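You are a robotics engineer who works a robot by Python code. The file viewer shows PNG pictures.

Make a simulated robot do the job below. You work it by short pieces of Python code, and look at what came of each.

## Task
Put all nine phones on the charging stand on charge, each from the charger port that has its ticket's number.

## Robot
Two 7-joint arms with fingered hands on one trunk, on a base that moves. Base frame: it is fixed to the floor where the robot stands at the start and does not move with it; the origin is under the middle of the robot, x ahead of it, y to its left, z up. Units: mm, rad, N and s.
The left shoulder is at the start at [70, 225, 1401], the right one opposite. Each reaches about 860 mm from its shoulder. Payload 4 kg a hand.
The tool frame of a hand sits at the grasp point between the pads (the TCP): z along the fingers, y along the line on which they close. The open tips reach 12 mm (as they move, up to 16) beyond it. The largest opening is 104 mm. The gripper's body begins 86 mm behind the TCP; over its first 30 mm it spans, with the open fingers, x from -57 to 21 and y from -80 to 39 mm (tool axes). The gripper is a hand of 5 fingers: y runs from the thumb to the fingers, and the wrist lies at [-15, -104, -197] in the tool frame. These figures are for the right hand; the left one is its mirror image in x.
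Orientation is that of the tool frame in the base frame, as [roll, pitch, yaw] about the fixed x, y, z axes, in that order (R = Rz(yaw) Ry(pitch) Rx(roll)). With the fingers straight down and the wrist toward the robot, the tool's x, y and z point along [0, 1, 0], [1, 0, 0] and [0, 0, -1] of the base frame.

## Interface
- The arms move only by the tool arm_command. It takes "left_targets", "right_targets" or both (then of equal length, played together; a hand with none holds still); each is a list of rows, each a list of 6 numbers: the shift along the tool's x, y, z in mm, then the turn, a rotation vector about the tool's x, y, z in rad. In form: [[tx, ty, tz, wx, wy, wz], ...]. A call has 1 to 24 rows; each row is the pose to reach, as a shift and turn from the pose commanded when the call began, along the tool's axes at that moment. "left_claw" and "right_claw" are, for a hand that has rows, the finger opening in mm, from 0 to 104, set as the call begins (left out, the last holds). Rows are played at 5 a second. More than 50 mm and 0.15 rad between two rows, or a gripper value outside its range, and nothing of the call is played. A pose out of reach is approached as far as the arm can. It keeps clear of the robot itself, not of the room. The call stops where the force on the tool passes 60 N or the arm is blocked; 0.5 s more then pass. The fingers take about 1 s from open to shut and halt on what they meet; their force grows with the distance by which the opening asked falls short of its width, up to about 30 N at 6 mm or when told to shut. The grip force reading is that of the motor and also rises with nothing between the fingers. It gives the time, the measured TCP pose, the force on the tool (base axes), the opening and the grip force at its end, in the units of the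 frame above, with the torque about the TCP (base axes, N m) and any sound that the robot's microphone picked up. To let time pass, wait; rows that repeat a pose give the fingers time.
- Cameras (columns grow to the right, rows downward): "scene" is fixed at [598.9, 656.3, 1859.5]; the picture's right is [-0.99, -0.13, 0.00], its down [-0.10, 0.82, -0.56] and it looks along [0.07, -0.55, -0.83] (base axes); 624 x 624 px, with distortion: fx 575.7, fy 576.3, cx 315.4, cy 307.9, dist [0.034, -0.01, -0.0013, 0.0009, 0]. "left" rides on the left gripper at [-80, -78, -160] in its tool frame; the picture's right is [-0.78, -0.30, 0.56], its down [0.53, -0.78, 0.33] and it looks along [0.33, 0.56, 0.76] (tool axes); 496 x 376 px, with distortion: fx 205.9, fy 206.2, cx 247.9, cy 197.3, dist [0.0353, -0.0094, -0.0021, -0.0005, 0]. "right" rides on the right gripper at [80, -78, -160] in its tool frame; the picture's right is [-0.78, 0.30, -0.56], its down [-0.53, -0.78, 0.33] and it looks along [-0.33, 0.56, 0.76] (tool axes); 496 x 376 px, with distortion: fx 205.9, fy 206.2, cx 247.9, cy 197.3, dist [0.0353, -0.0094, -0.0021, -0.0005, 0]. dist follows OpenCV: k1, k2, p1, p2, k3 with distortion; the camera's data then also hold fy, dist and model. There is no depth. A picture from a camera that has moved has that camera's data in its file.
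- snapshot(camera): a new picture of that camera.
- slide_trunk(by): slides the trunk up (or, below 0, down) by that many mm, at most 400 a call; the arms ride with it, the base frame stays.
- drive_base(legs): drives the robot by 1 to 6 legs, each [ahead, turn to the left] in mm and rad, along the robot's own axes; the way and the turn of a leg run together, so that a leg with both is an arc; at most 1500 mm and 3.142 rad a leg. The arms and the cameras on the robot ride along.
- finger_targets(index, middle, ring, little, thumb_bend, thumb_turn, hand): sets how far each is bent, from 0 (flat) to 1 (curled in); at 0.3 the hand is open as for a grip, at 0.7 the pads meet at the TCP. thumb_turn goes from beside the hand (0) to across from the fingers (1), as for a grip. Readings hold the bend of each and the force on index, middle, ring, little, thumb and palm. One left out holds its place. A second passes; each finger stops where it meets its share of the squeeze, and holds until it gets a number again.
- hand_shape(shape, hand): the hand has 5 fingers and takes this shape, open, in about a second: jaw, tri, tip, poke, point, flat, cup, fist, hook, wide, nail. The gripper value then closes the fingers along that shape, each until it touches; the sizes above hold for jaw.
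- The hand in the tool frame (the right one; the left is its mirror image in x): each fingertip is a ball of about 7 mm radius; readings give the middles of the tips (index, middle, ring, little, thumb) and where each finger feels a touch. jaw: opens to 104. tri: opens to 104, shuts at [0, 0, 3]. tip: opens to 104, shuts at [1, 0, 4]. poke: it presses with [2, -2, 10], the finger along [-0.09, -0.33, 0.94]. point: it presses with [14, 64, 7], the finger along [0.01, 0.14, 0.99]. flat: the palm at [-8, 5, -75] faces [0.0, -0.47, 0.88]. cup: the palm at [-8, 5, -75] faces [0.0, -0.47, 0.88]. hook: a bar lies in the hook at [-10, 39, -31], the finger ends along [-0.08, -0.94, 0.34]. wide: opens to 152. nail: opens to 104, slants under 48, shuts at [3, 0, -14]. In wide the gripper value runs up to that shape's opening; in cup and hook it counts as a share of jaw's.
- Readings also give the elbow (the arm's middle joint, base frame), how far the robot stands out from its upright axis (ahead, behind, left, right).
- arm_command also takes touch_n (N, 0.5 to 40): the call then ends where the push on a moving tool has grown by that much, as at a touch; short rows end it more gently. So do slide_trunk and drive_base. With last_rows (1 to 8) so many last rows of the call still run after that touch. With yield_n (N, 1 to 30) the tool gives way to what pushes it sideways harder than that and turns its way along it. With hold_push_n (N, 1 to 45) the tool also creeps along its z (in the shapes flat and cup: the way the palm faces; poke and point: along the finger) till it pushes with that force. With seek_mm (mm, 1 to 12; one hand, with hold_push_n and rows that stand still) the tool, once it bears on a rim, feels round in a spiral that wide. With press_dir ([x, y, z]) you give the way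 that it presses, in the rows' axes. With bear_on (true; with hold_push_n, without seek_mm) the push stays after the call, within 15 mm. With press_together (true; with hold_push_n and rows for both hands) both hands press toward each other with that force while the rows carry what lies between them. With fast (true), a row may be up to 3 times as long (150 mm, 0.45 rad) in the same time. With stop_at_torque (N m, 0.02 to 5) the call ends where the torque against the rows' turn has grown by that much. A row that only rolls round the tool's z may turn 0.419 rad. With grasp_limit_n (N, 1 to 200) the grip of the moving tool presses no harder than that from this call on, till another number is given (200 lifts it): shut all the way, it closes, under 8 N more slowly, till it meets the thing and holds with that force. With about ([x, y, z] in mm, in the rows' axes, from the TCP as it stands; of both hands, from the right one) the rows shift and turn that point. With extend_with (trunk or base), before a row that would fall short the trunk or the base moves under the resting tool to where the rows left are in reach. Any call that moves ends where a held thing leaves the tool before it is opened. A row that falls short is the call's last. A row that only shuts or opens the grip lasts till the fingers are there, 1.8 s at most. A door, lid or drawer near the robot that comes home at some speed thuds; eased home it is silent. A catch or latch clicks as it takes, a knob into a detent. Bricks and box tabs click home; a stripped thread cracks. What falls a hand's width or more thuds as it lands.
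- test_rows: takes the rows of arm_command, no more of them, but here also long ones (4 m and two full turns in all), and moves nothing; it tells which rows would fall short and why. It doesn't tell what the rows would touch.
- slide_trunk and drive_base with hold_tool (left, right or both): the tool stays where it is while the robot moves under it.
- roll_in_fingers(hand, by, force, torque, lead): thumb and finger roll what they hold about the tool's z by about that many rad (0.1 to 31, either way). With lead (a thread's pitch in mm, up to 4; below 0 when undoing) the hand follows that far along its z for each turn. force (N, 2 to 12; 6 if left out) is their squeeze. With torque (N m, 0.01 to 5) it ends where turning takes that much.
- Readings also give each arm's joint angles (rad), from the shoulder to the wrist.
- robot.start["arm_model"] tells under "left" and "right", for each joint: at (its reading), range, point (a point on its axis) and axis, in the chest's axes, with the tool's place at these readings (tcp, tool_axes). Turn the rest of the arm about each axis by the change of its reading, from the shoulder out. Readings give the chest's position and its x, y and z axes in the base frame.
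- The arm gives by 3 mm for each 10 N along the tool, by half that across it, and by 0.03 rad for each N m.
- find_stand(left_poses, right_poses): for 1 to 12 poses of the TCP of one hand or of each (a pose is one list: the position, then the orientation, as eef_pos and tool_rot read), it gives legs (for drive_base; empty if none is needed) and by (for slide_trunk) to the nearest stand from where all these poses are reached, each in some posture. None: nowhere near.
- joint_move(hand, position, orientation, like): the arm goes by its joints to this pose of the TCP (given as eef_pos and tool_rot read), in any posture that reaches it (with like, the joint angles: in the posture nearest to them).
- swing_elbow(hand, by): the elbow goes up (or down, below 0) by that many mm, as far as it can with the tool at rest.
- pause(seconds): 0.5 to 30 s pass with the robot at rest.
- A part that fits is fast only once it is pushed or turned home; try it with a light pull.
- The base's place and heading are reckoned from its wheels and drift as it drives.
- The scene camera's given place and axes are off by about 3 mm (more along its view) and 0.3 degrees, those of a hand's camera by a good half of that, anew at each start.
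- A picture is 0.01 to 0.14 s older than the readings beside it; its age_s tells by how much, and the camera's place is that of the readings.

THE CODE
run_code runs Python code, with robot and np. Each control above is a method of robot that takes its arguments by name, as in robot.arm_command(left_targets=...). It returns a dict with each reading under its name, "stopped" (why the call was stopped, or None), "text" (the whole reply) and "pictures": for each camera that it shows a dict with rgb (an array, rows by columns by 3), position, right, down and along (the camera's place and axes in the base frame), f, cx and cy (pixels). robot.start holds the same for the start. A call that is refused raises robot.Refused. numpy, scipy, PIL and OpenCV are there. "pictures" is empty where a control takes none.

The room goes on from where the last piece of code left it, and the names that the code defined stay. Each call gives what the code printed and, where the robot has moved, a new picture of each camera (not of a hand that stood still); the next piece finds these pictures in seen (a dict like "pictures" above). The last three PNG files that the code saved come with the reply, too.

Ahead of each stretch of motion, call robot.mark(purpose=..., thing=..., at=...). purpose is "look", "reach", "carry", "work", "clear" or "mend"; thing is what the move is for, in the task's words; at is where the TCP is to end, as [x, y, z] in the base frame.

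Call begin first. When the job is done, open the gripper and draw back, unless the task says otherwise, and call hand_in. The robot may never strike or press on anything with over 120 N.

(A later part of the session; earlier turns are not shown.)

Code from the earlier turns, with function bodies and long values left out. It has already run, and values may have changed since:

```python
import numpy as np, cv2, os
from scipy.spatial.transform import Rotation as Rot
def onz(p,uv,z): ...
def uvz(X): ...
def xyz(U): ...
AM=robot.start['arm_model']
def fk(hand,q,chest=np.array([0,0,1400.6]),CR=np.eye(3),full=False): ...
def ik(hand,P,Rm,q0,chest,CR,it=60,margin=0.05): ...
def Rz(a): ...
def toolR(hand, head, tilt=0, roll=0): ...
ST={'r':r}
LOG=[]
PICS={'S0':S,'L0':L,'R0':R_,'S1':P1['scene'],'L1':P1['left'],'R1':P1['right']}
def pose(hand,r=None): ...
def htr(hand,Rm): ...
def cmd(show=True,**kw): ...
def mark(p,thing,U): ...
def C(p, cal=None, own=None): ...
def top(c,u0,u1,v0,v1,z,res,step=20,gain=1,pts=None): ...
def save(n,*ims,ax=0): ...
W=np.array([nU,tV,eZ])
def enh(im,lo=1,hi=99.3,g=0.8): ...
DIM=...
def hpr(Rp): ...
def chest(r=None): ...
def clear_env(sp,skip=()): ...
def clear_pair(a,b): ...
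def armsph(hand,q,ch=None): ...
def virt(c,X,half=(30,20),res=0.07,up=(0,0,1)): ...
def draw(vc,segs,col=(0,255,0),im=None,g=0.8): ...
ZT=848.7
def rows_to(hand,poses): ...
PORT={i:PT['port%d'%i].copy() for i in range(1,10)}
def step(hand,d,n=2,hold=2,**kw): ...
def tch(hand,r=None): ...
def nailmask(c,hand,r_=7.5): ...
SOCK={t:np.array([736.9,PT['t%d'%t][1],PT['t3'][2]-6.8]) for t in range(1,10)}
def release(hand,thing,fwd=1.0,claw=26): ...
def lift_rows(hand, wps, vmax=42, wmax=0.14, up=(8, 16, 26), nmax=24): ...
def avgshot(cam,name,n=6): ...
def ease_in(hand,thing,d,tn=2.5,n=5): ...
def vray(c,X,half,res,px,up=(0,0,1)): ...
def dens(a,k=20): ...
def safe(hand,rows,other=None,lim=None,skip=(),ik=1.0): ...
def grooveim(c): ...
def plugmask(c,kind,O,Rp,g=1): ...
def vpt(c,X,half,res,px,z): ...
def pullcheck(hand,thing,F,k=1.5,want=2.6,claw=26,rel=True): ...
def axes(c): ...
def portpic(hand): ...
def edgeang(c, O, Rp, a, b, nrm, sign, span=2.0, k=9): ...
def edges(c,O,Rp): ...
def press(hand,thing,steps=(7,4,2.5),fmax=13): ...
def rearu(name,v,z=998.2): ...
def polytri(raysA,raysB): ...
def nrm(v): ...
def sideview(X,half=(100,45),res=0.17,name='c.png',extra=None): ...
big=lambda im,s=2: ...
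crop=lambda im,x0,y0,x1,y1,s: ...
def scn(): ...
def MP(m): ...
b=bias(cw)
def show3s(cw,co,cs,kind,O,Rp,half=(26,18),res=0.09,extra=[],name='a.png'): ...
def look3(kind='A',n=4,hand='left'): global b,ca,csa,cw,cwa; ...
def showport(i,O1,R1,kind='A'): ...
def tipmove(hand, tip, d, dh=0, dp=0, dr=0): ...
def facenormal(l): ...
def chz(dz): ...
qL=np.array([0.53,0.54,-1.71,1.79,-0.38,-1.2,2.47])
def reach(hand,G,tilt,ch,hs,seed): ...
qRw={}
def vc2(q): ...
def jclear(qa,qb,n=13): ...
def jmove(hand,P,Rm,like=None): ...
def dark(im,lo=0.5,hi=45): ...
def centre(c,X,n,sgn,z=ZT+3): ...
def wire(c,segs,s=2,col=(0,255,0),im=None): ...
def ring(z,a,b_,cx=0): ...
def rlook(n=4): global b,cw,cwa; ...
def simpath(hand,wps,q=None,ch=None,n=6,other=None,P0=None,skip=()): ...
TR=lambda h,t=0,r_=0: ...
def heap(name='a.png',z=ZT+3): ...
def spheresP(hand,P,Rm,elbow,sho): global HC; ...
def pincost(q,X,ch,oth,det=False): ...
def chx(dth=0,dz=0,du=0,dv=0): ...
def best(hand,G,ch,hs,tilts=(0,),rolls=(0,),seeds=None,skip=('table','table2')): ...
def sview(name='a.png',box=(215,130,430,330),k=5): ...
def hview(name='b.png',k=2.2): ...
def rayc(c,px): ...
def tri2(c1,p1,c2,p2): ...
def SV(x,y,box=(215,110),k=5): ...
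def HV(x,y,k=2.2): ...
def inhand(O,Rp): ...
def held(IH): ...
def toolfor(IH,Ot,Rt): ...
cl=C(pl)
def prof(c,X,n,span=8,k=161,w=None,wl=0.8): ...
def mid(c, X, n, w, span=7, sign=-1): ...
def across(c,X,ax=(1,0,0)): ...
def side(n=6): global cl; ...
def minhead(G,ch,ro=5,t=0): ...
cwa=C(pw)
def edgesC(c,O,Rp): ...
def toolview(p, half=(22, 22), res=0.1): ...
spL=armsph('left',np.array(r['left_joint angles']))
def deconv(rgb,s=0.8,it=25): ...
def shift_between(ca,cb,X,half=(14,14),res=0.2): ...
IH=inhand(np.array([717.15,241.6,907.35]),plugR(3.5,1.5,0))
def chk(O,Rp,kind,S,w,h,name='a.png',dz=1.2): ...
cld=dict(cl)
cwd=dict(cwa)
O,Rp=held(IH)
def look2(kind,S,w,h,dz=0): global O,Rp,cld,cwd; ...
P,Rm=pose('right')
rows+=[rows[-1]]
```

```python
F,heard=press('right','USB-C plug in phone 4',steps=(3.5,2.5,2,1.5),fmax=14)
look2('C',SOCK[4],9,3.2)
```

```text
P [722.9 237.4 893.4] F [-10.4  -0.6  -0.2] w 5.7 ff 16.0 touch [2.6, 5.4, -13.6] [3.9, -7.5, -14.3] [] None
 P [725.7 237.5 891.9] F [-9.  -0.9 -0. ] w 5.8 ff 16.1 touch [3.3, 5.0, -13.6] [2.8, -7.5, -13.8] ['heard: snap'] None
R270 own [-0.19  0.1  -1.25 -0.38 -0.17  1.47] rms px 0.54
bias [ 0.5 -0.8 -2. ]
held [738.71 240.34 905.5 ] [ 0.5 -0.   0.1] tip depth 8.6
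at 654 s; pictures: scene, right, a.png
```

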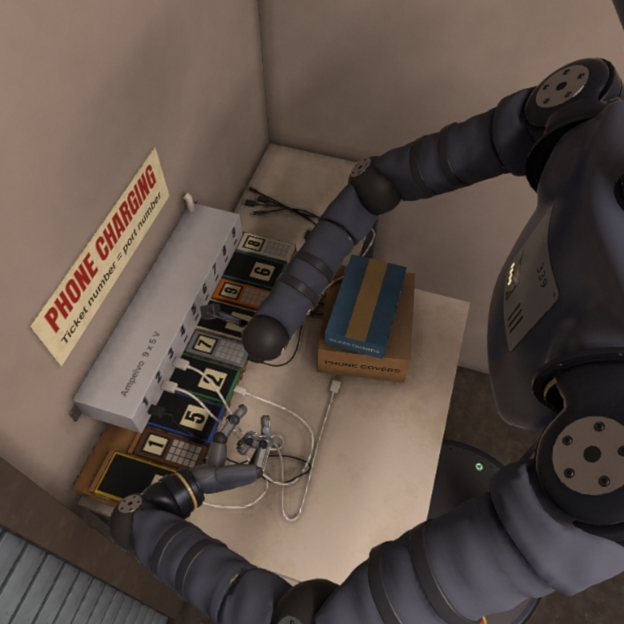

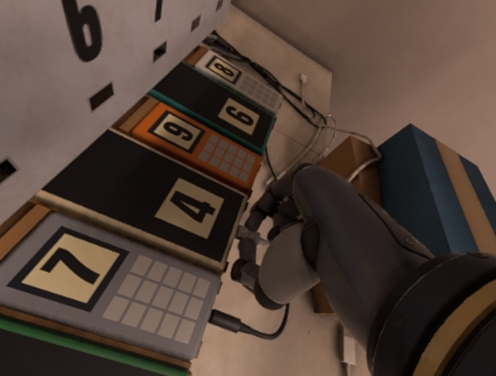

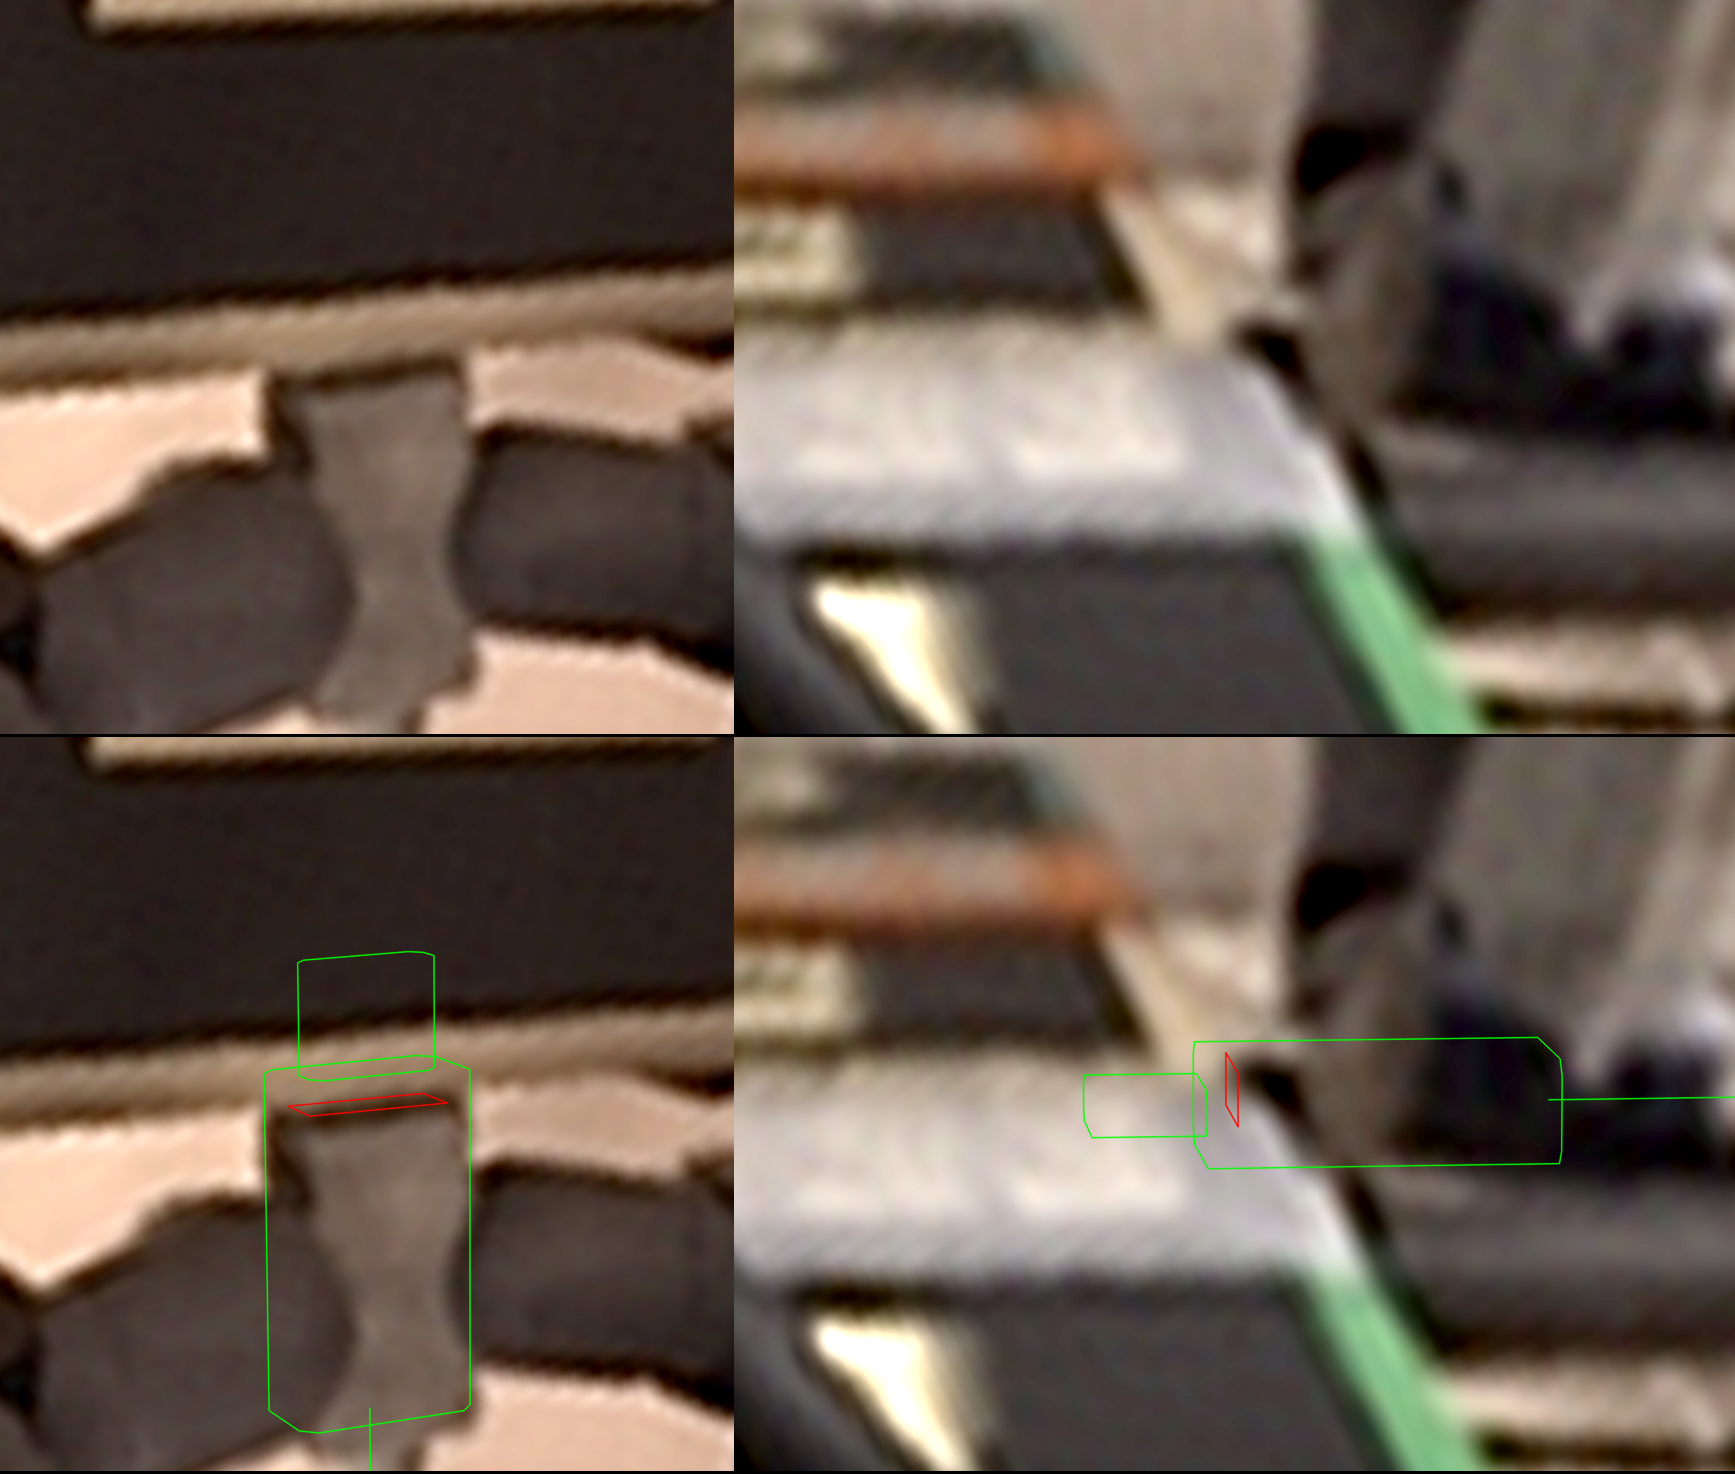

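```python
ok=pullcheck('right','USB-C plug in phone 4',F,claw=24); print(ok)
if ok:
    P,Rm=pose('right')
    wps=[((712,200,1010),TR(2,8,12)),((700,60,1040),TR(-8,6,12)),((700,-90,1000),TR(-35,8,8))]
    rows=lift_rows('right',wps,up=(8,18,34),vmax=45)
    safe('right',rows,spL); mark('clear','USB-C plug in phone 4',wps[-1][0])
    r=cmd(right_targets=rows,right_claw=26.)
    cs=scn(); rlook(); hview('b.png'); sview('a.png',box=(215,130,430,400),k=4)
    save('c.png',enh(top(cwa,560,860,-320,60,ZT+4,0.4),g=0.8))
```

```text
P [721.9 236.2 892.9] F [ 1.4  1.  -0.9] w 5.7 ff 15.3 touch [4.1, 3.7, -13.5] [5.1, -7.5, -14.7] [] None
 P [721.7 236.2 893. ] F [ 1.5  1.  -1.8] w 5.7 ff 15.4 touch [4.2, 4.2, -13.9] [5.4, -7.9, -13.6] [] None
False
at 657 s; pictures: scene, right
```

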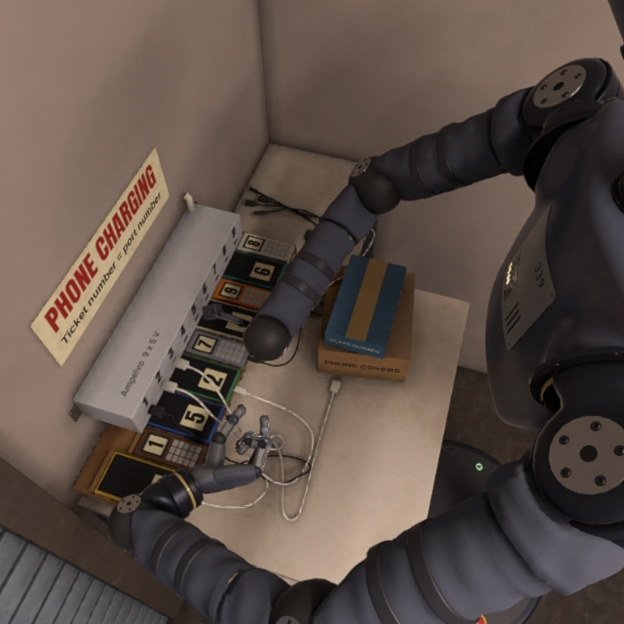

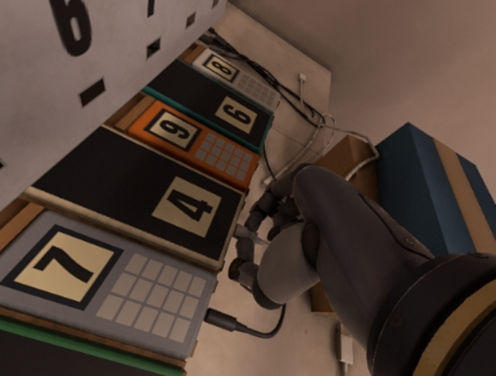

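```python
r,F2,heard=step('right',[-1.2,0.3,-0.5],n=1,hold=2)
look2('C',SOCK[4],9,3.2)
```

```text
P [722.4 237.5 893.5] F [3.4 0.7 0.3] w 5.9 ff 15.4 touch [3.7, 4.2, -13.7] [4.8, -8.4, -13.6] [] None
R271 own [-0.95  0.78 -1.53 -0.57  0.26  2.31] rms px 0.45
bias [ 0.6 -1.6 -0.4]
held [735.41 241.21 905.5 ] [ 0.4 -0.2  0.1] tip depth 5.3
at 657 s; pictures: scene, a.png
```

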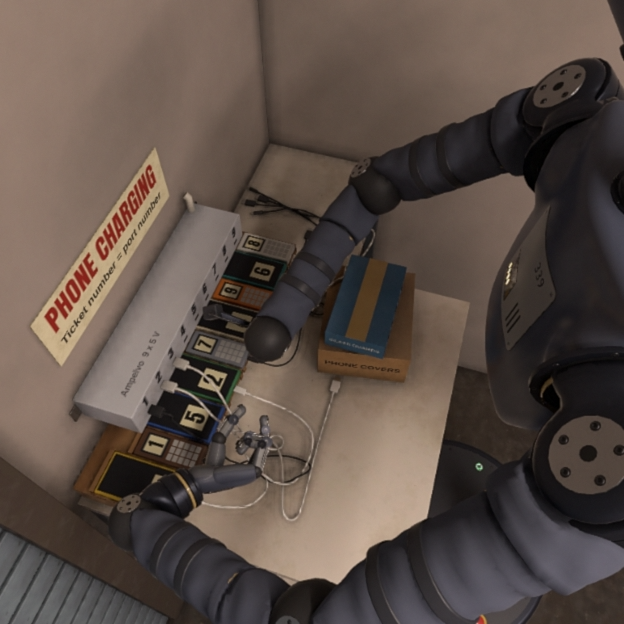

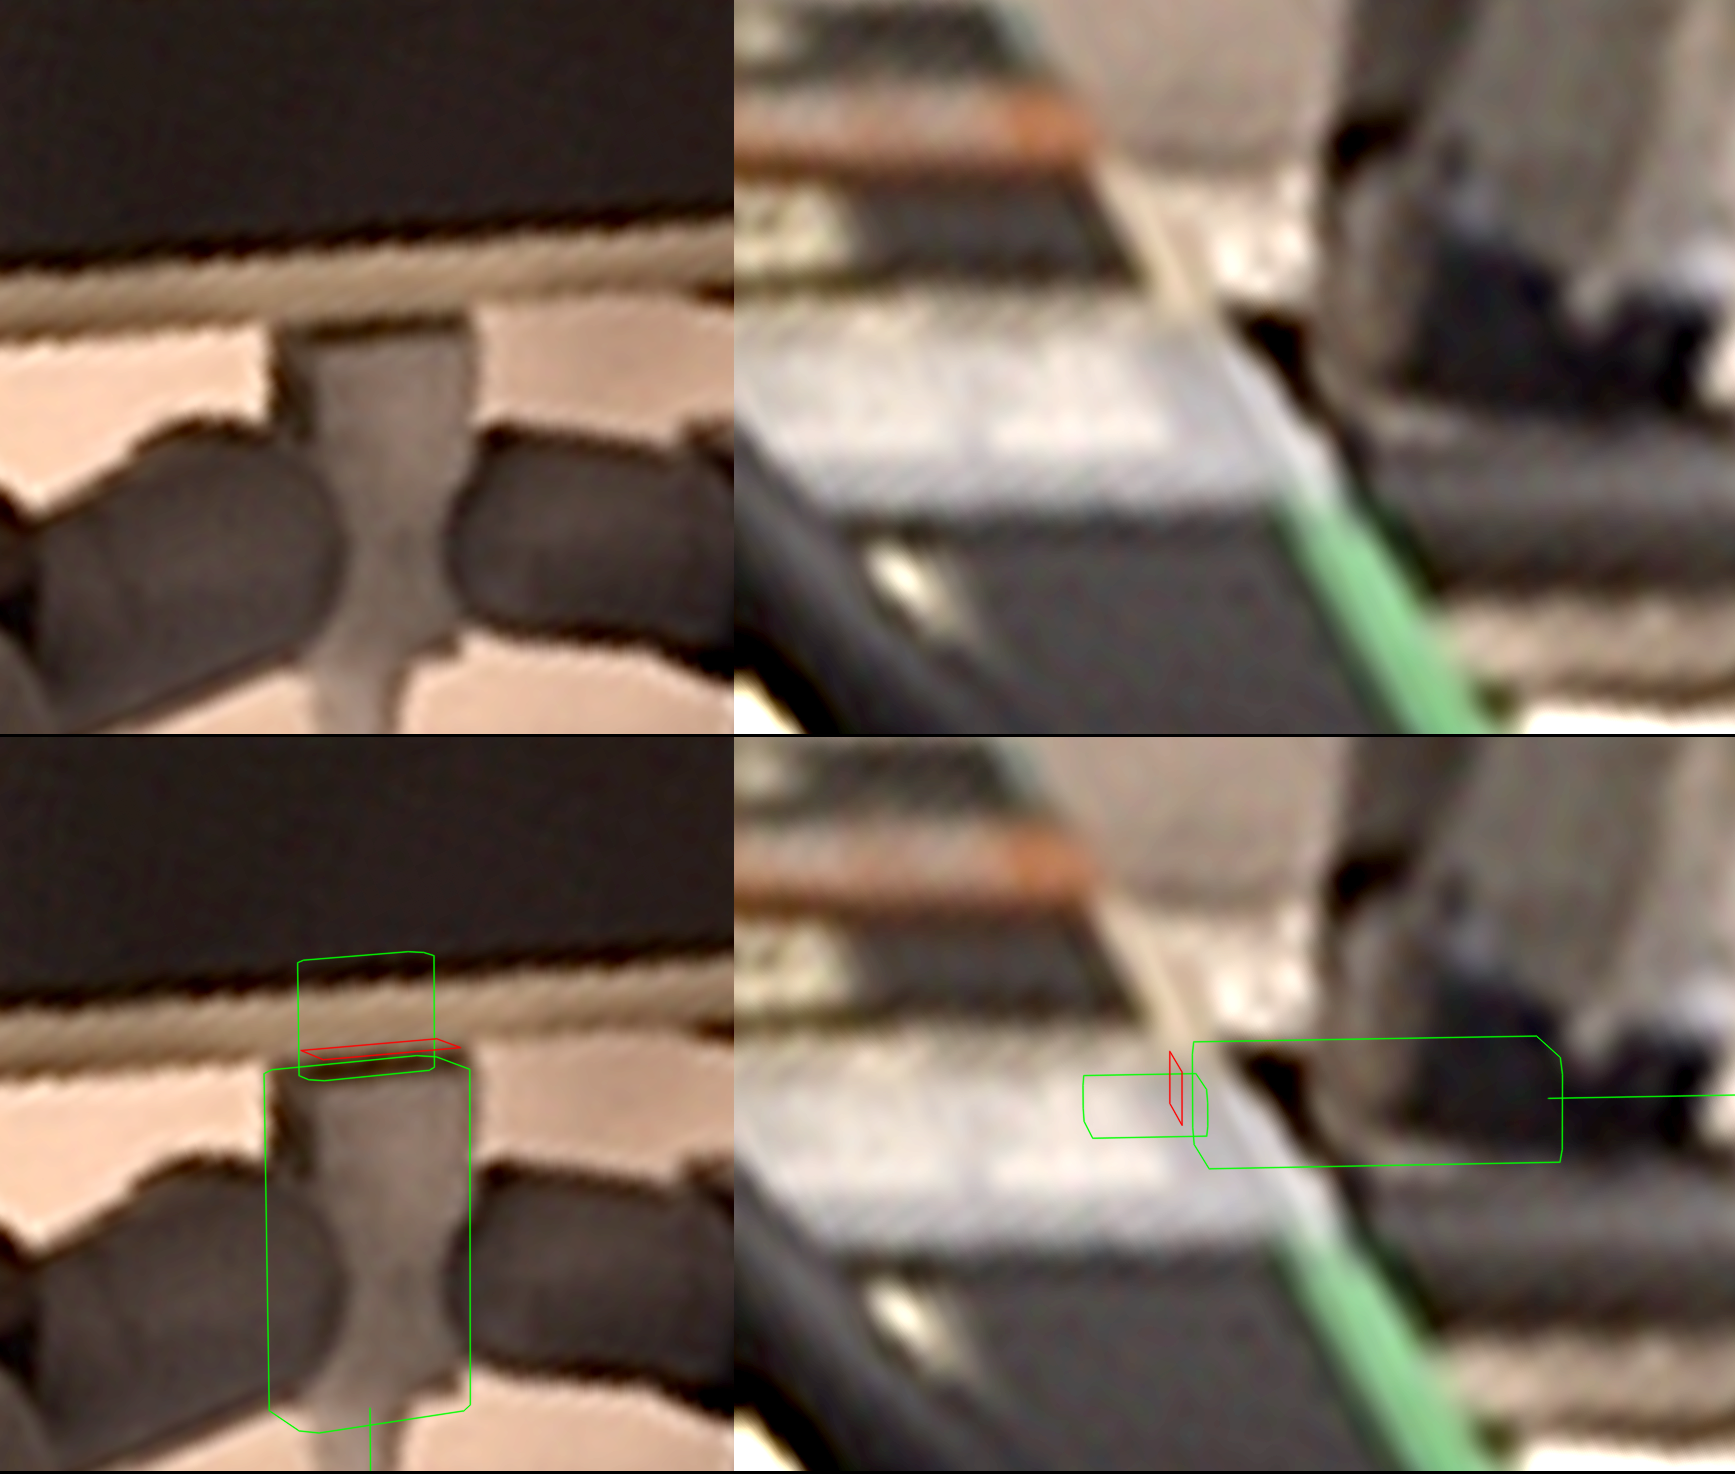

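```python
print(onz(cwa,(302.5,77),ZT+6))
release('right','USB-C plug in phone 4',fwd=1.5,claw=25); print(ST['r']['right_width'],tch('right'))
wps=[((712,200,1000),TR(2,8,12)),((700,60,1030),TR(-8,6,12)),((690,-90,990),TR(-35,8,8)),((680,-170,935),TR(-55,12,5))]
rows=lift_rows('right',wps,up=(8,18,34),vmax=45)
safe('right',rows,spL); mark('reach','USB-A plug of phone 4',wps[-1][0])
r=cmd(right_targets=rows,right_claw=26.)
cs=scn(); rlook(); hview('b.png'); sview('a.png',box=(215,130,430,400),k=4)
save('c.png',enh(top(cwa,560,860,-320,60,ZT+4,0.4),g=0.8))
```

```text
[ 690.17 -198.13  854.7 ]
11.1 None
right 16 rows; q [ 0.37  1.06 -0.73  1.45  0.81 -1.75  3.  ] {'stand': (4.3, 0), 'brown': (35.3, 0), 'ikerr': (-0.3, 2)}
t 662.0 stopped None
  right P [ 680.7 -171.8  934.9] h/t/r [-54.9  12.1   5.2] F [-0.3  1.  -0.3] w 26.3 g 0.0 tips [2.7, 19.9, -14.0] [1.7, -21.5, -15.0] ff [0.0, 0.1, 0.1, 0.0, 0.0, 0.1] elb [ 442. -166. 1245.] q [ 0.38  1.07 -0.75  1.46  0.83 -1.74  3.01]
  >> right joints allow a turn about the tool's z of: [0.349, -2.793]
bias [ 1.  -0.3  0.6]
at 662 s; pictures: scene, right, b.png, a.png, c.png
```

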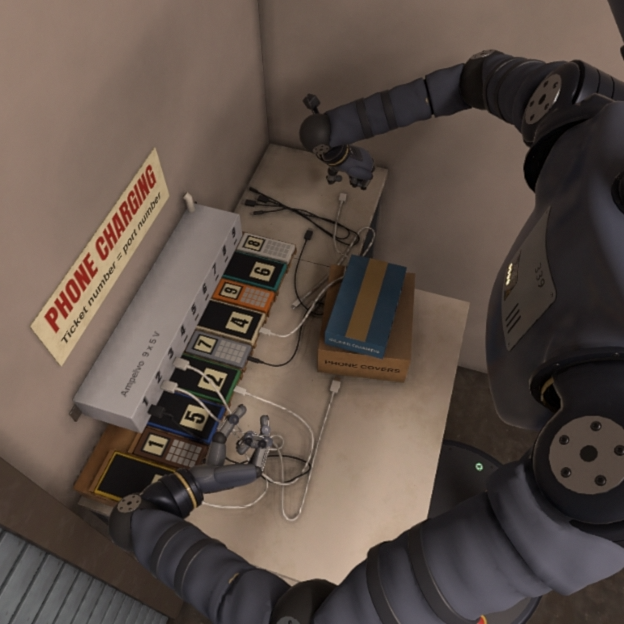

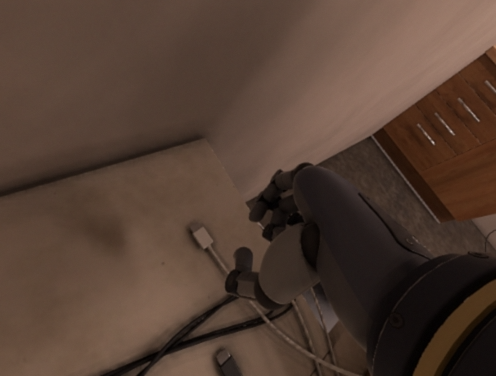

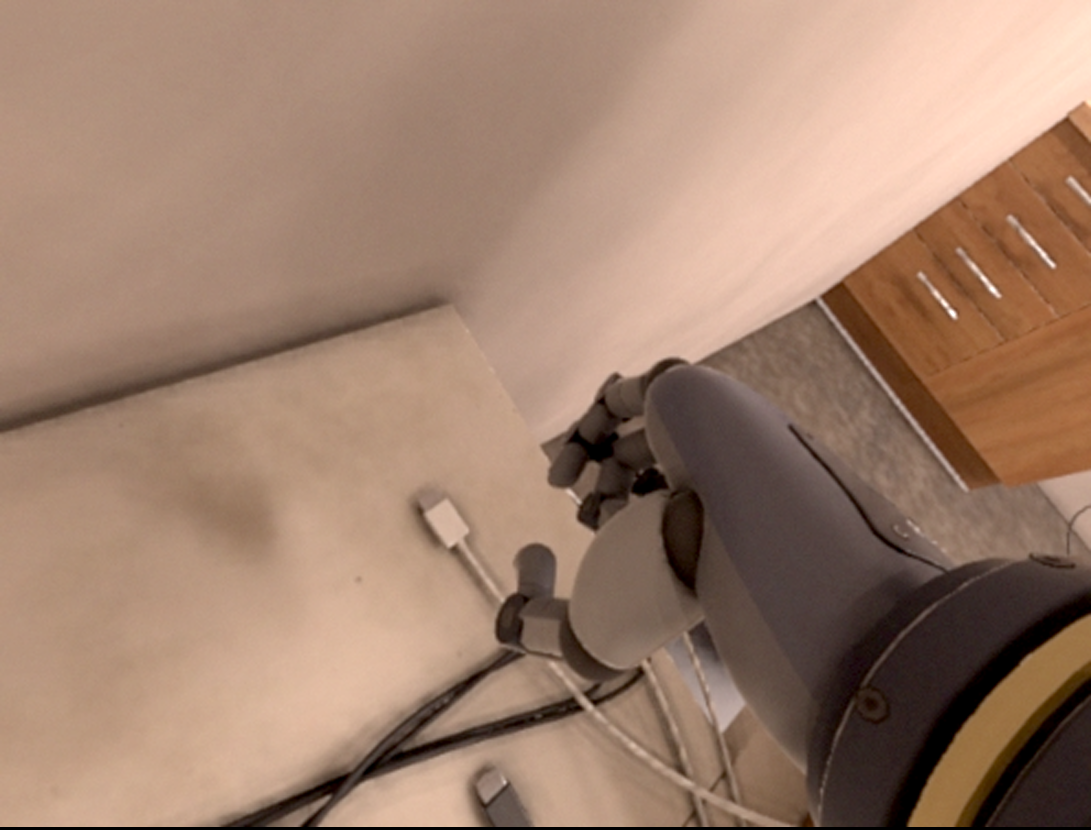

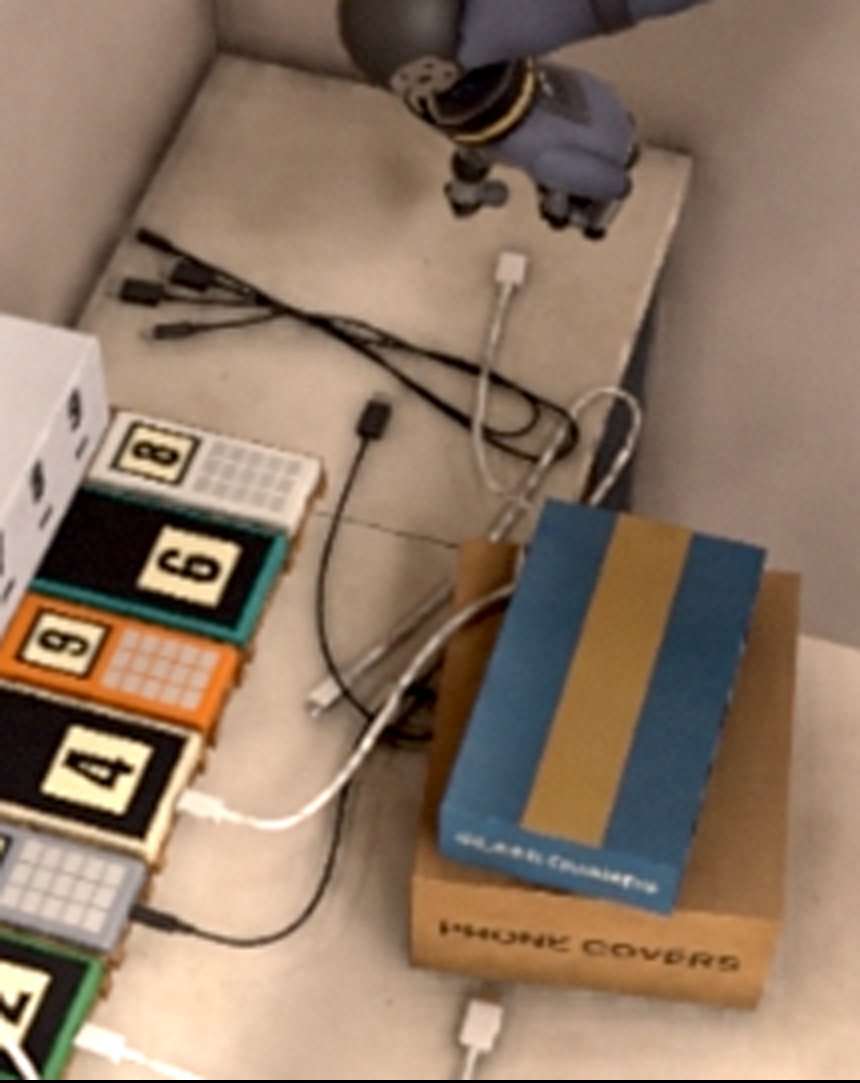

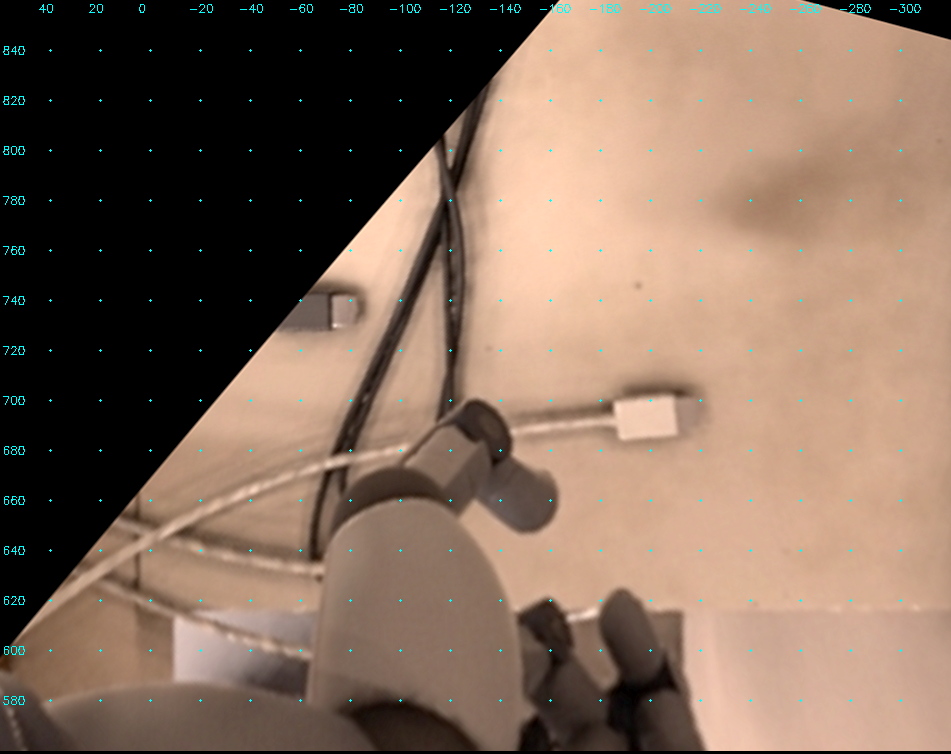

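```python
for i,r_ in enumerate(LOG):
    for h in ('left','right'):
        t=r_.get(h+'_touch')
        if t is None or r_.get(h+'_shape')!='nail': continue
        for k in range(5):
            if t[k] is not None and (abs(t[k][1]-r_[h+'_fingertips'][k][1])>8 and abs(t[k][1])>abs(r_[h+'_fingertips'][k][1]) or k in(1,2,3)):
                P,Rm=pose(h,r_); print(i,h[0],k,'w',r_[h+'_width'],'tip',r_[h+'_fingertips'][k],'touch',t[k],'z',round((P+Rm@t[k])[2],1),htr(h,Rm).round(0))
print([ (k,np.round(C(p)['position'])) for k,p in PICS.items() if k.startswith('R') and k[1:].isdigit() and int(k[1:])<150][:60])
```

```text
2 l 0 w 19.2 tip [-3.0, 15.5, -15.0] touch [-2.2, 26.7, -9.6] z 858.6 [23. -0.  0.]
3 l 0 w 19.2 tip [-3.0, 16.2, -12.8] touch [-1.8, 27.6, -9.3] z 858.5 [23. -0.  0.]
60 l 0 w 22.6 tip [-2.4, 17.8, -13.6] touch [1.3, 35.4, -15.6] z 862.9 [-145.    2.   -0.]
61 l 0 w 21.9 tip [-1.7, 17.6, -12.6] touch [1.7, 35.7, -13.3] z 860.8 [-145.    2.    0.]
86 l 0 w 18.8 tip [-2.6, 16.6, -13.3] touch [2.1, 34.4, -17.0] z 864.3 [23.  2.  0.]
233 r 0 w 0.0 tip [6.3, -6.0, -22.1] touch [4.3, 6.4, -13.4] z 864.0 [4. 1. 0.]
[('R0', array([ 478., -124., 1383.])), ('R1', array([ 712.,  164., 1382.])), ('R7', array([ 691.,  219., 1014.])), ('R8', array([694., 234., 956.])), ('R9', array([694., 234., 956.])), ('R10', array([694., 234., 956.])), ('R11', array([694., 234., 956.])), ('R12', array([694., 234., 956.])), ('R13', array([694., 234., 956.])), ('R14', array([694., 234., 956.])), ('R15', array([694., 234., 956.])), ('R16', array([694., 234., 956.])), ('R20', array([733., 205., 972.])), ('R21', array([733., 205., 972.])), ('R22', array([777.,  66., 969.])), ('R23', array([777.,  66., 969.])), ('R24', array([777.,  66., 969.])), ('R25', array([777.,  66., 969.])), ('R26',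 array([777.,  66., 969.])), ('R27', array([777.,  66., 969.])), ('R28', array([777.,  66., 969.])), ('R29', array([777.,  66., 969.])), ('R30', array([777.,  66., 969.])), ('R48', array([763.,  10., 995.])), ('R50', array([770.,  81., 968.])), ('R51', array([770.,  81., 968.])), ('R52', array([770.,  81., 968.])), ('R53', array([770.,  81., 968.])), ('R54', array([770.,  81., 968.])), ('R72', array([770.,  81., 968.])), ('R73', array([770.,  81., 968.])), ('R74', array([770.,  81., 968.])), ('R75', array([770.,  81., 968.])), ('R76', array([770.,  81., 968.])), ('R94', array([770.,  81., 968.])), ('R95', array([770.,  81., 968.])), ('R96', array([770.,  81., 968.])), ('R97', array([770.,  81., 968.])), ('R98', array([770.,  81., 968.]))]
at 662 s; pictures: none, as the robot has not moved
```

```python
ps=avgshot('scene','Sa',12); ps['pre']=True; csa=C(ps); csa['rgb']=deconv(csa['rgb'],0.7,15)
P,Rm=pose('right'); T=P+Rm@np.array(ST['r']['right_fingertips'][4])-b
X=T+Rm@[0,-12,-5]
v1=virt(cwa,X,(30,30),0.08,up=Rm[:,0]); v2=virt(csa,X,(30,30),0.08,up=(0,0,1))
ax=[(T,T+Rm@[0,-30,0]),(T,T+Rm@[0,0,-20]),(T+Rm@[0,-20,0],T+Rm@[0,-20,-10]),(T+Rm@[0,-10,0],T+Rm@[0,-10,-5]),(T+Rm@[0,-30,0],T+Rm@[0,-30,-10])]
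save('a.png',draw(v1,ax),draw(v2,ax),ax=1); print(Rm.T@(csa['position']-T))
```

```text
[ -688.26  -420.43 -1040.88]
at 662 s; pictures: a.png
```

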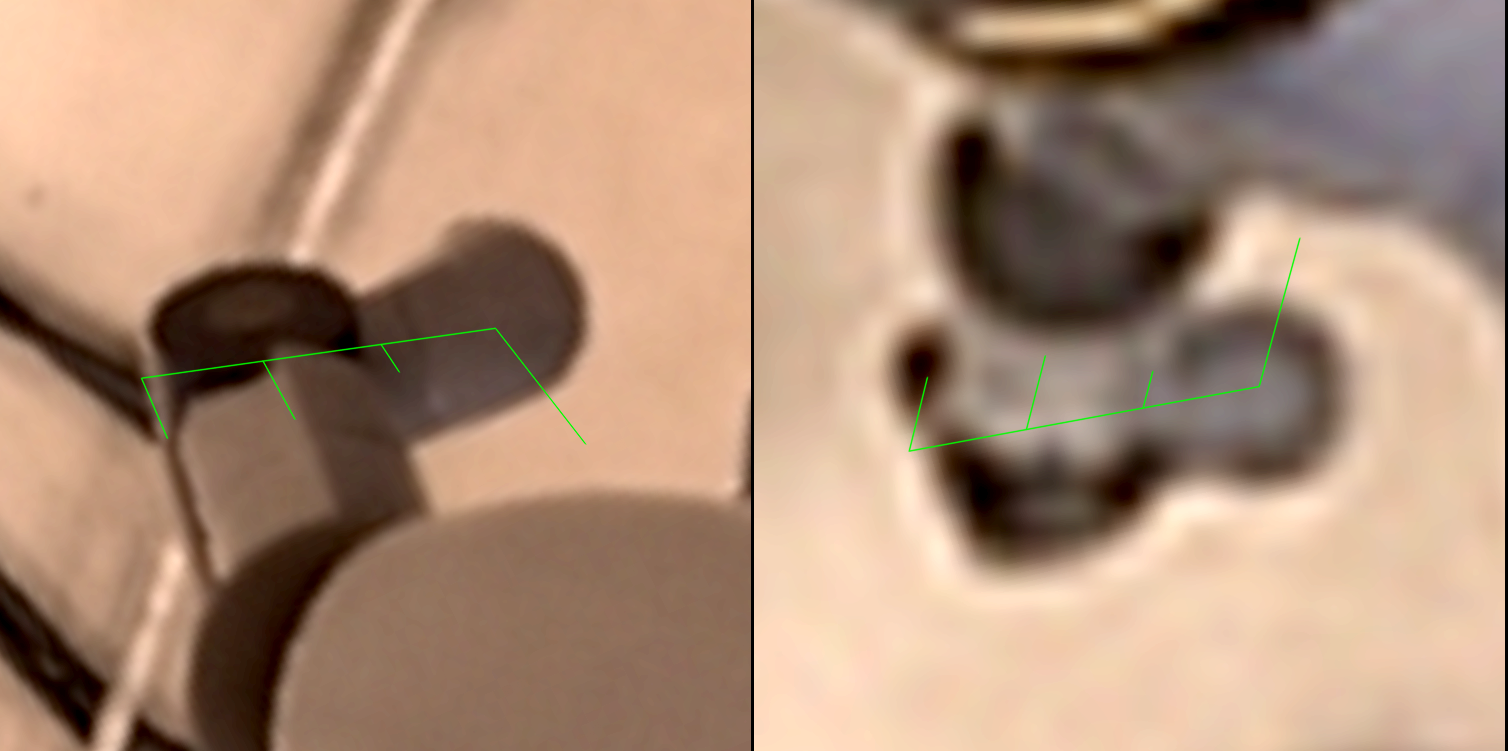

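```python
cs=csa
save('a.png',enh(top(C(ps),480,760,240,640,ZT+4,0.35),g=0.9))
ch=chest(); qLn=np.array(ST['r']['left_joint angles']); qRn=np.array(ST['r']['right_joint angles'])
def tip_pose(hand,O,h,back,tilt,zs=None,dz=0,roll=0):
    Rg=toolR(hand,h,tilt,roll); G=np.array(O,float)-Rz(h)[:,0]*back; G[2]=(ZT if zs is None else zs)+7.2+dz
    return G-Rg@np.array([0,-1.0,3.4]),Rg
seedsL=[qL if isinstance(qL,np.ndarray) else list(qL.values())[0],qLn,np.array([0.3,0.6,-0.5,1.6,0,-1.0,0.5]),np.array([0.5,0.3,0.5,1.5,-0.5,-1.5,0]),np.array([0.2,1.0,0.2,1.5,0.5,-1.5,-1])]
for dz in (0,-60,-120,-200):
    c2=(ch[0]+[0,0,dz],ch[1]); line=[]
    for t in (15,25,35,45):
        Pg,Rg=tip_pose('left',(557,274,0),-90,15,t); bb=None
        for sd in seedsL:
            q,e=ik('left',Pg,Rg,sd,*c2,margin=0.03,it=120)
            if e<1:
                env=clear_env(armsph('left',q,c2),skip=('table','table2')); k=min(env,key=env.get)
                if bb is None or env[k]>bb[0]: bb=(round(env[k]),k,q.round(2).tolist())
        line.append((t,bb))
    print(dz,line)
for t in (15,25,35):
    Pg,Rg=tip_pose('right',(695,-210,0),-86,15,t); q,e=ik('right',Pg,Rg,qRn,*ch,margin=0.0,it=150); print('W5A',t,q.round(2),round(e,1))
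    Rt=TR(0,t); q,e=ik('right',PORT[4]-[16,0,-3],Rt,qRw[7],*ch,margin=0.0,it=150); print('  port4',q.round(2),round(e,1),{k:round(v) for k,v in clear_env(armsph('right',q,ch)).items() if v<30},round(clear_pair(armsph('right',q,ch),spL)))
```

```text
0 [(15, (-7, 'cordsC', [-0.44, -0.23, -0.49, 1.74, -0.37, -0.76, 0.37])), (25, (-19, 'cordsC', [-0.46, -0.23, -0.38, 1.75, -0.03, -0.69, 0.16])), (35, (-28, 'cordsC', [-0.46, -0.23, -0.28, 1.72, 0.34, -0.67, -0.07])), (45, (-34, 'cordsC', [0.56, 0.48, -1.81, 1.65, -0.68, -0.61, 2.56]))]
-60 [(15, (-7, 'cordsC', [-0.42, -0.17, -0.61, 1.93, -0.39, -0.97, 0.45])), (25, (-19, 'cordsC', [-0.47, -0.21, -0.47, 1.95, -0.11, -0.87, 0.26])), (35, (-28, 'cordsC', [-0.5, -0.23, -0.34, 1.93, 0.21, -0.82, 0.06])), (45, (-34, 'cordsC', [0.65, 0.54, -1.83, 1.88, -0.49, -0.72, 2.41]))]
-120 [(15, (-7, 'cordsC', [-0.29, -0.06, -0.77, 2.09, -0.38, -1.24, 0.61])), (25, (-19, 'cordsC', [-0.41, -0.12, -0.6, 2.12, -0.18, -1.08, 0.44])), (35, (-28, 'cordsC', [-0.48, -0.19, -0.44, 2.11, 0.1, -0.98, 0.24])), (45, (-34, 'cordsC', [0.74, 0.59, -1.81, 2.07, -0.33, -0.83, 2.29]))]
-200 [(15, (-7, 'cordsC', [0.06, 0.06, -1.01, 2.26, -0.27, -1.64, 0.89])), (25, (-19, 'cordsC', [-0.14, 0.03, -0.81, 2.3, -0.18, -1.43, 0.75])), (35, (-28, 'cordsC', [-0.31, -0.04, -0.63, 2.32, -0.0, -1.25, 0.59])), (45, (-34, 'cordsC', [0.84, 0.61, -1.74, 2.29, -0.12, -0.99, 2.16]))]
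W5A 15 [ 0.58  0.6  -0.38  0.59  0.39 -1.76  3.  ] 0.3
  port4 [ 1.05 -0.03 -1.41  1.01  0.56 -1.94  2.77] 0.0 {'charger': 7, 'cordsA': 5} 83
W5A 25 [ 0.52  0.44  0.03  0.64 -0.17 -1.78  3.  ] 0.2
  port4 [ 1.02  0.   -1.47  1.13  0.46 -1.94  2.92] 0.0 {'charger': 11, 'cordsA': 4} 67
W5A 35 [ 0.56  0.24  0.49  0.62 -0.82 -1.67  3.  ] 0.3
  port4 [ 0.93  0.01 -1.45  1.19  0.24 -1.96  3.  ] 0.1 {'charger': 13, 'cordsA': 2} 53
at 662 s; pictures: a.png
```

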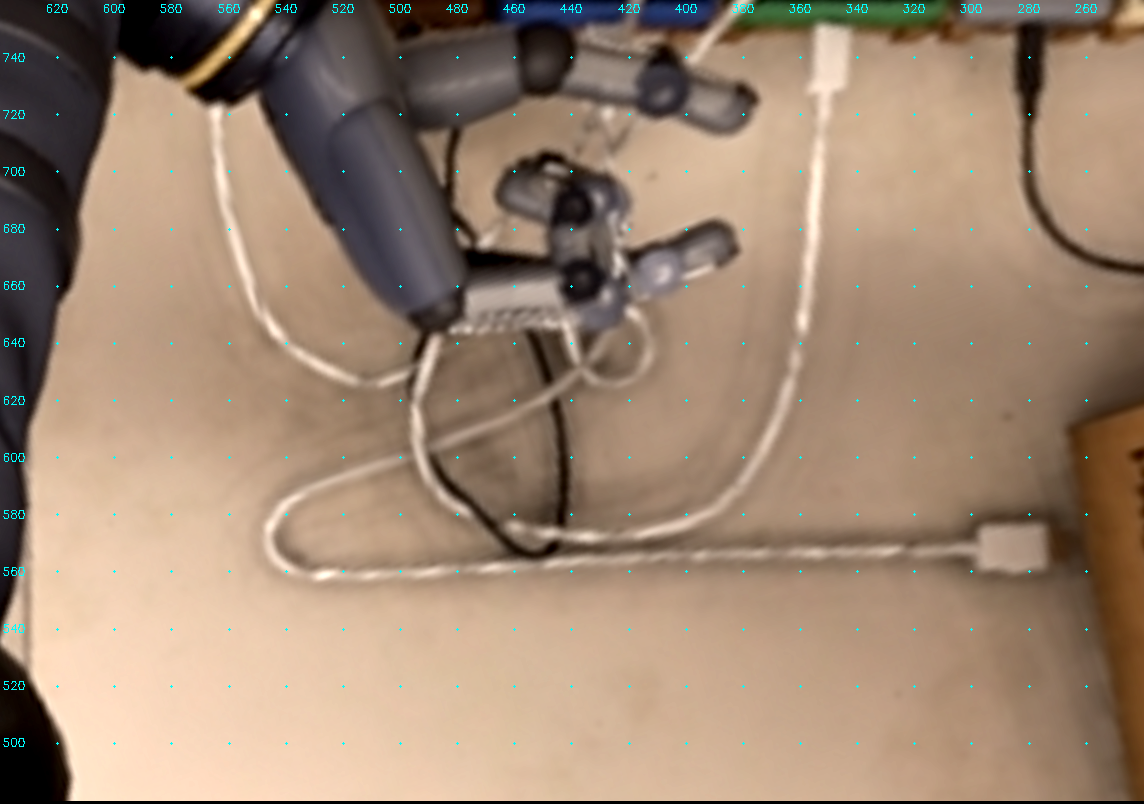

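```python
def fs(hand,poses):
    L=[[float(a) for a in xyz(P)]+[float(a) for a in Rot.from_matrix(W.T@Rm).as_euler('xyz')] for P,Rm in poses]
    r=robot.find_stand(**{hand+'_poses':L}); return r['text'][:300]
for h in (-90,-80):
  for t in (10,15,25,35):
    Pg,Rg=tip_pose('left',(568,273,0),h,15,t); print(h,t,fs('left',[(Pg,Rg)]))
    q,e=ik('left',Pg,Rg,np.array([-0.44,-0.23,-0.49,1.74,-0.37,-0.76,0.37]),*ch,margin=0.03,it=120); print('    ',{k:round(v) for k,v in clear_env(armsph('left',q,ch)).items() if v<40})
```

```text
-90 10 legs: []
by: 0.0
     {'table': 16, 'blue': 23, 'brown': 10, 'cordsC': 1}
-90 15 legs: []
by: 0.0
     {'table': 16, 'blue': 29, 'brown': 16, 'cordsC': -6}
-90 25 legs: []
by: 0.0
     {'table': 15, 'brown': 22, 'cordsC': -18}
-90 35 legs: []
by: 0.0
     {'table': 10, 'brown': 26, 'cordsC': -27}
-80 10 legs: []
by: 0.0
     {'table': 16, 'blue': 23, 'brown': 14, 'cordsC': -1}
-80 15 legs: []
by: 0.0
     {'table': 16, 'blue': 30, 'brown': 20, 'cordsC': -9}
-80 25 legs: []
by: 0.0
     {'table': 15, 'brown': 26, 'cordsC': -19}
-80 35 legs: []
by: 0.0
     {'table': 10, 'brown': 29, 'cordsC': -27}
at 662 s; pictures: scene
```

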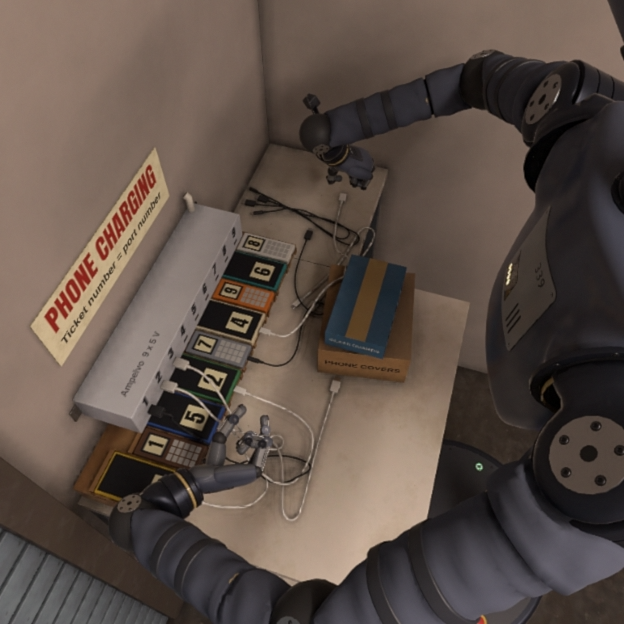

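```python
rng=np.random.default_rng(0)
def manifold(hand,P,Rm,c2,n=120,margin=0.03):
    rg=np.array(AM[hand]['range']); out=[]
    for i in range(n):
        sd=rg[:,0]+rng.random(7)*(rg[:,1]-rg[:,0]); q,e=ik(hand,P,Rm,sd,*c2,margin=margin,it=80)
        if e<1:
            el=fk(hand,q,*c2,True)[2][3]
            if all(np.linalg.norm(el-o[1])>35 or np.abs(q-o[0]).max()>1 for o in out): out.append((q,el))
    return sorted(out,key=lambda o:o[0][1])
for t in (15,25):
  for dz in (0,-100):
    c2=(ch[0]+[0,0,dz],ch[1]); Pg,Rg=tip_pose('left',(568,273,0),-90,15,t); print('t',t,'dz',dz)
    for q,el in manifold('left',Pg,Rg,c2,60): print('   ',q.round(2),el.round(0))
print('port5')
for q,el in manifold('left',PORT[5]-[16,0,-3],toolR('left',0,20),ch,60): print('   ',q.round(2),el.round(0))
print(qL)
```

```text
t 15 dz 0
    [-0.47 -0.37 -0.37  1.72 -0.33 -0.72  0.16] [ 168.  411. 1118.]
    [ 1.16 -0.05 -2.46  1.72  0.12 -1.17  2.59] [ 568.  562. 1253.]
    [-0.2   0.04 -0.79  1.72 -0.37 -0.9   0.83] [ 220.  544. 1072.]
    [-0.14  0.09 -0.87  1.72  2.78  0.94 -2.21] [ 236.  564. 1070.]
    [ 0.96  0.14 -2.2   1.72  0.01 -1.19  2.27] [ 528.  617. 1199.]
    [ 0.    0.19 -1.05  1.72 -0.34 -1.    1.14] [ 276.  600. 1071.]
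    [ 0.12  0.25 -1.19  1.72  2.83  1.04 -1.85] [ 309.  621. 1077.]
    [ 0.24  0.29 -1.33  1.72 -0.27 -1.08  1.43] [ 342.  637. 1086.]
t 15 dz -100
    [-0.5  -0.37 -0.53  2.02 -0.41 -1.02  0.2 ] [ 159.  408. 1023.]
    [-0.42 -0.25 -0.6   2.02  2.74  1.08 -2.79] [ 171.  446. 1002.]
    [ 1.57 -0.24 -2.53  2.02 -2.78  1.19 -0.29] [ 599.  507. 1281.]
    [-0.4  -0.23 -0.62  2.02 -0.4  -1.09  0.38] [174. 452. 999.]
    [ 1.43 -0.07 -2.4   2.02 -2.83  1.26 -0.51] [ 597.  559. 1239.]
    [-0.24 -0.04 -0.77  2.02 -0.36 -1.19  0.65] [210. 518. 975.]
    [-0.2   0.01 -0.81  2.02  2.8   1.21 -2.42] [222. 533. 972.]
    [ 1.32  0.04 -2.29  2.02  0.26 -1.31  2.46] [ 586.  593. 1204.]
    [-0.15  0.05 -0.86  2.02 -0.33 -1.24  0.79] [235. 549. 970.]
    [-0.09  0.1  -0.92  2.02  2.83  1.26 -2.27] [252. 568. 968.]
    [ 1.15  0.17 -2.12  2.02  0.18 -1.36  2.23] [ 559.  630. 1154.]
    [ 0.14  0.24 -1.14  2.02 -0.23 -1.34  1.15] [317. 619. 977.]
    [ 0.58  0.33 -1.57  2.02 -0.05 -1.4   1.62] [ 433.  663. 1032.]
t 25 dz 0
    [-0.39 -0.17 -0.44  1.73 -0.06 -0.7   0.29] [ 173.  475. 1092.]
    [-0.32 -0.04 -0.57  1.73 -0.12 -0.72  0.53] [ 187.  517. 1081.]
    [ 1.17 -0.01 -2.53  1.73 -0.09 -1.08  2.83] [ 568.  578. 1253.]
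    [ 1.03  0.15 -2.34  1.73 -0.14 -1.06  2.58] [ 540.  623. 1218.]
    [ 0.91  0.24 -2.17  1.73 -0.18 -1.03  2.4 ] [ 511.  649. 1191.]
    [ 0.12  0.33 -1.18  1.73 -0.25 -0.84  1.39] [ 304.  647. 1083.]
    [ 0.65  0.36 -1.83  1.73 -0.23 -0.97  2.05] [ 443.  675. 1143.]
    [ 0.24  0.37 -1.33  1.73 -0.25 -0.87  1.55] [ 336.  663. 1093.]
t 25 dz -100
    [-0.52 -0.37 -0.42  2.04 -0.13 -0.98  0.08] [ 155.  409. 1024.]
    [-0.    0.27 -0.98  2.04 -0.15 -1.11  1.09] [273. 625. 976.]
    [ 1.1   0.29 -2.12  2.04  0.   -1.21  2.32] [ 540.  666. 1143.]
    [ 0.16  0.35 -1.15  2.04 -0.13 -1.14  1.29] [317. 656. 988.]
    [ 0.9   0.38 -1.92  2.04 -0.03 -1.2   2.09] [ 498.  688. 1098.]
    [ 0.33  0.41 -1.33  2.04 -0.11 -1.16  1.48] [ 362.  678. 1006.]
    [ 0.72  0.42 -1.73  2.04 -0.06 -1.19  1.89] [ 457.  695. 1064.]
port5
[ 0.53  0.54 -1.71  1.79 -0.38 -1.2   2.47]
at 662 s; pictures: none, as the robot has not moved
```

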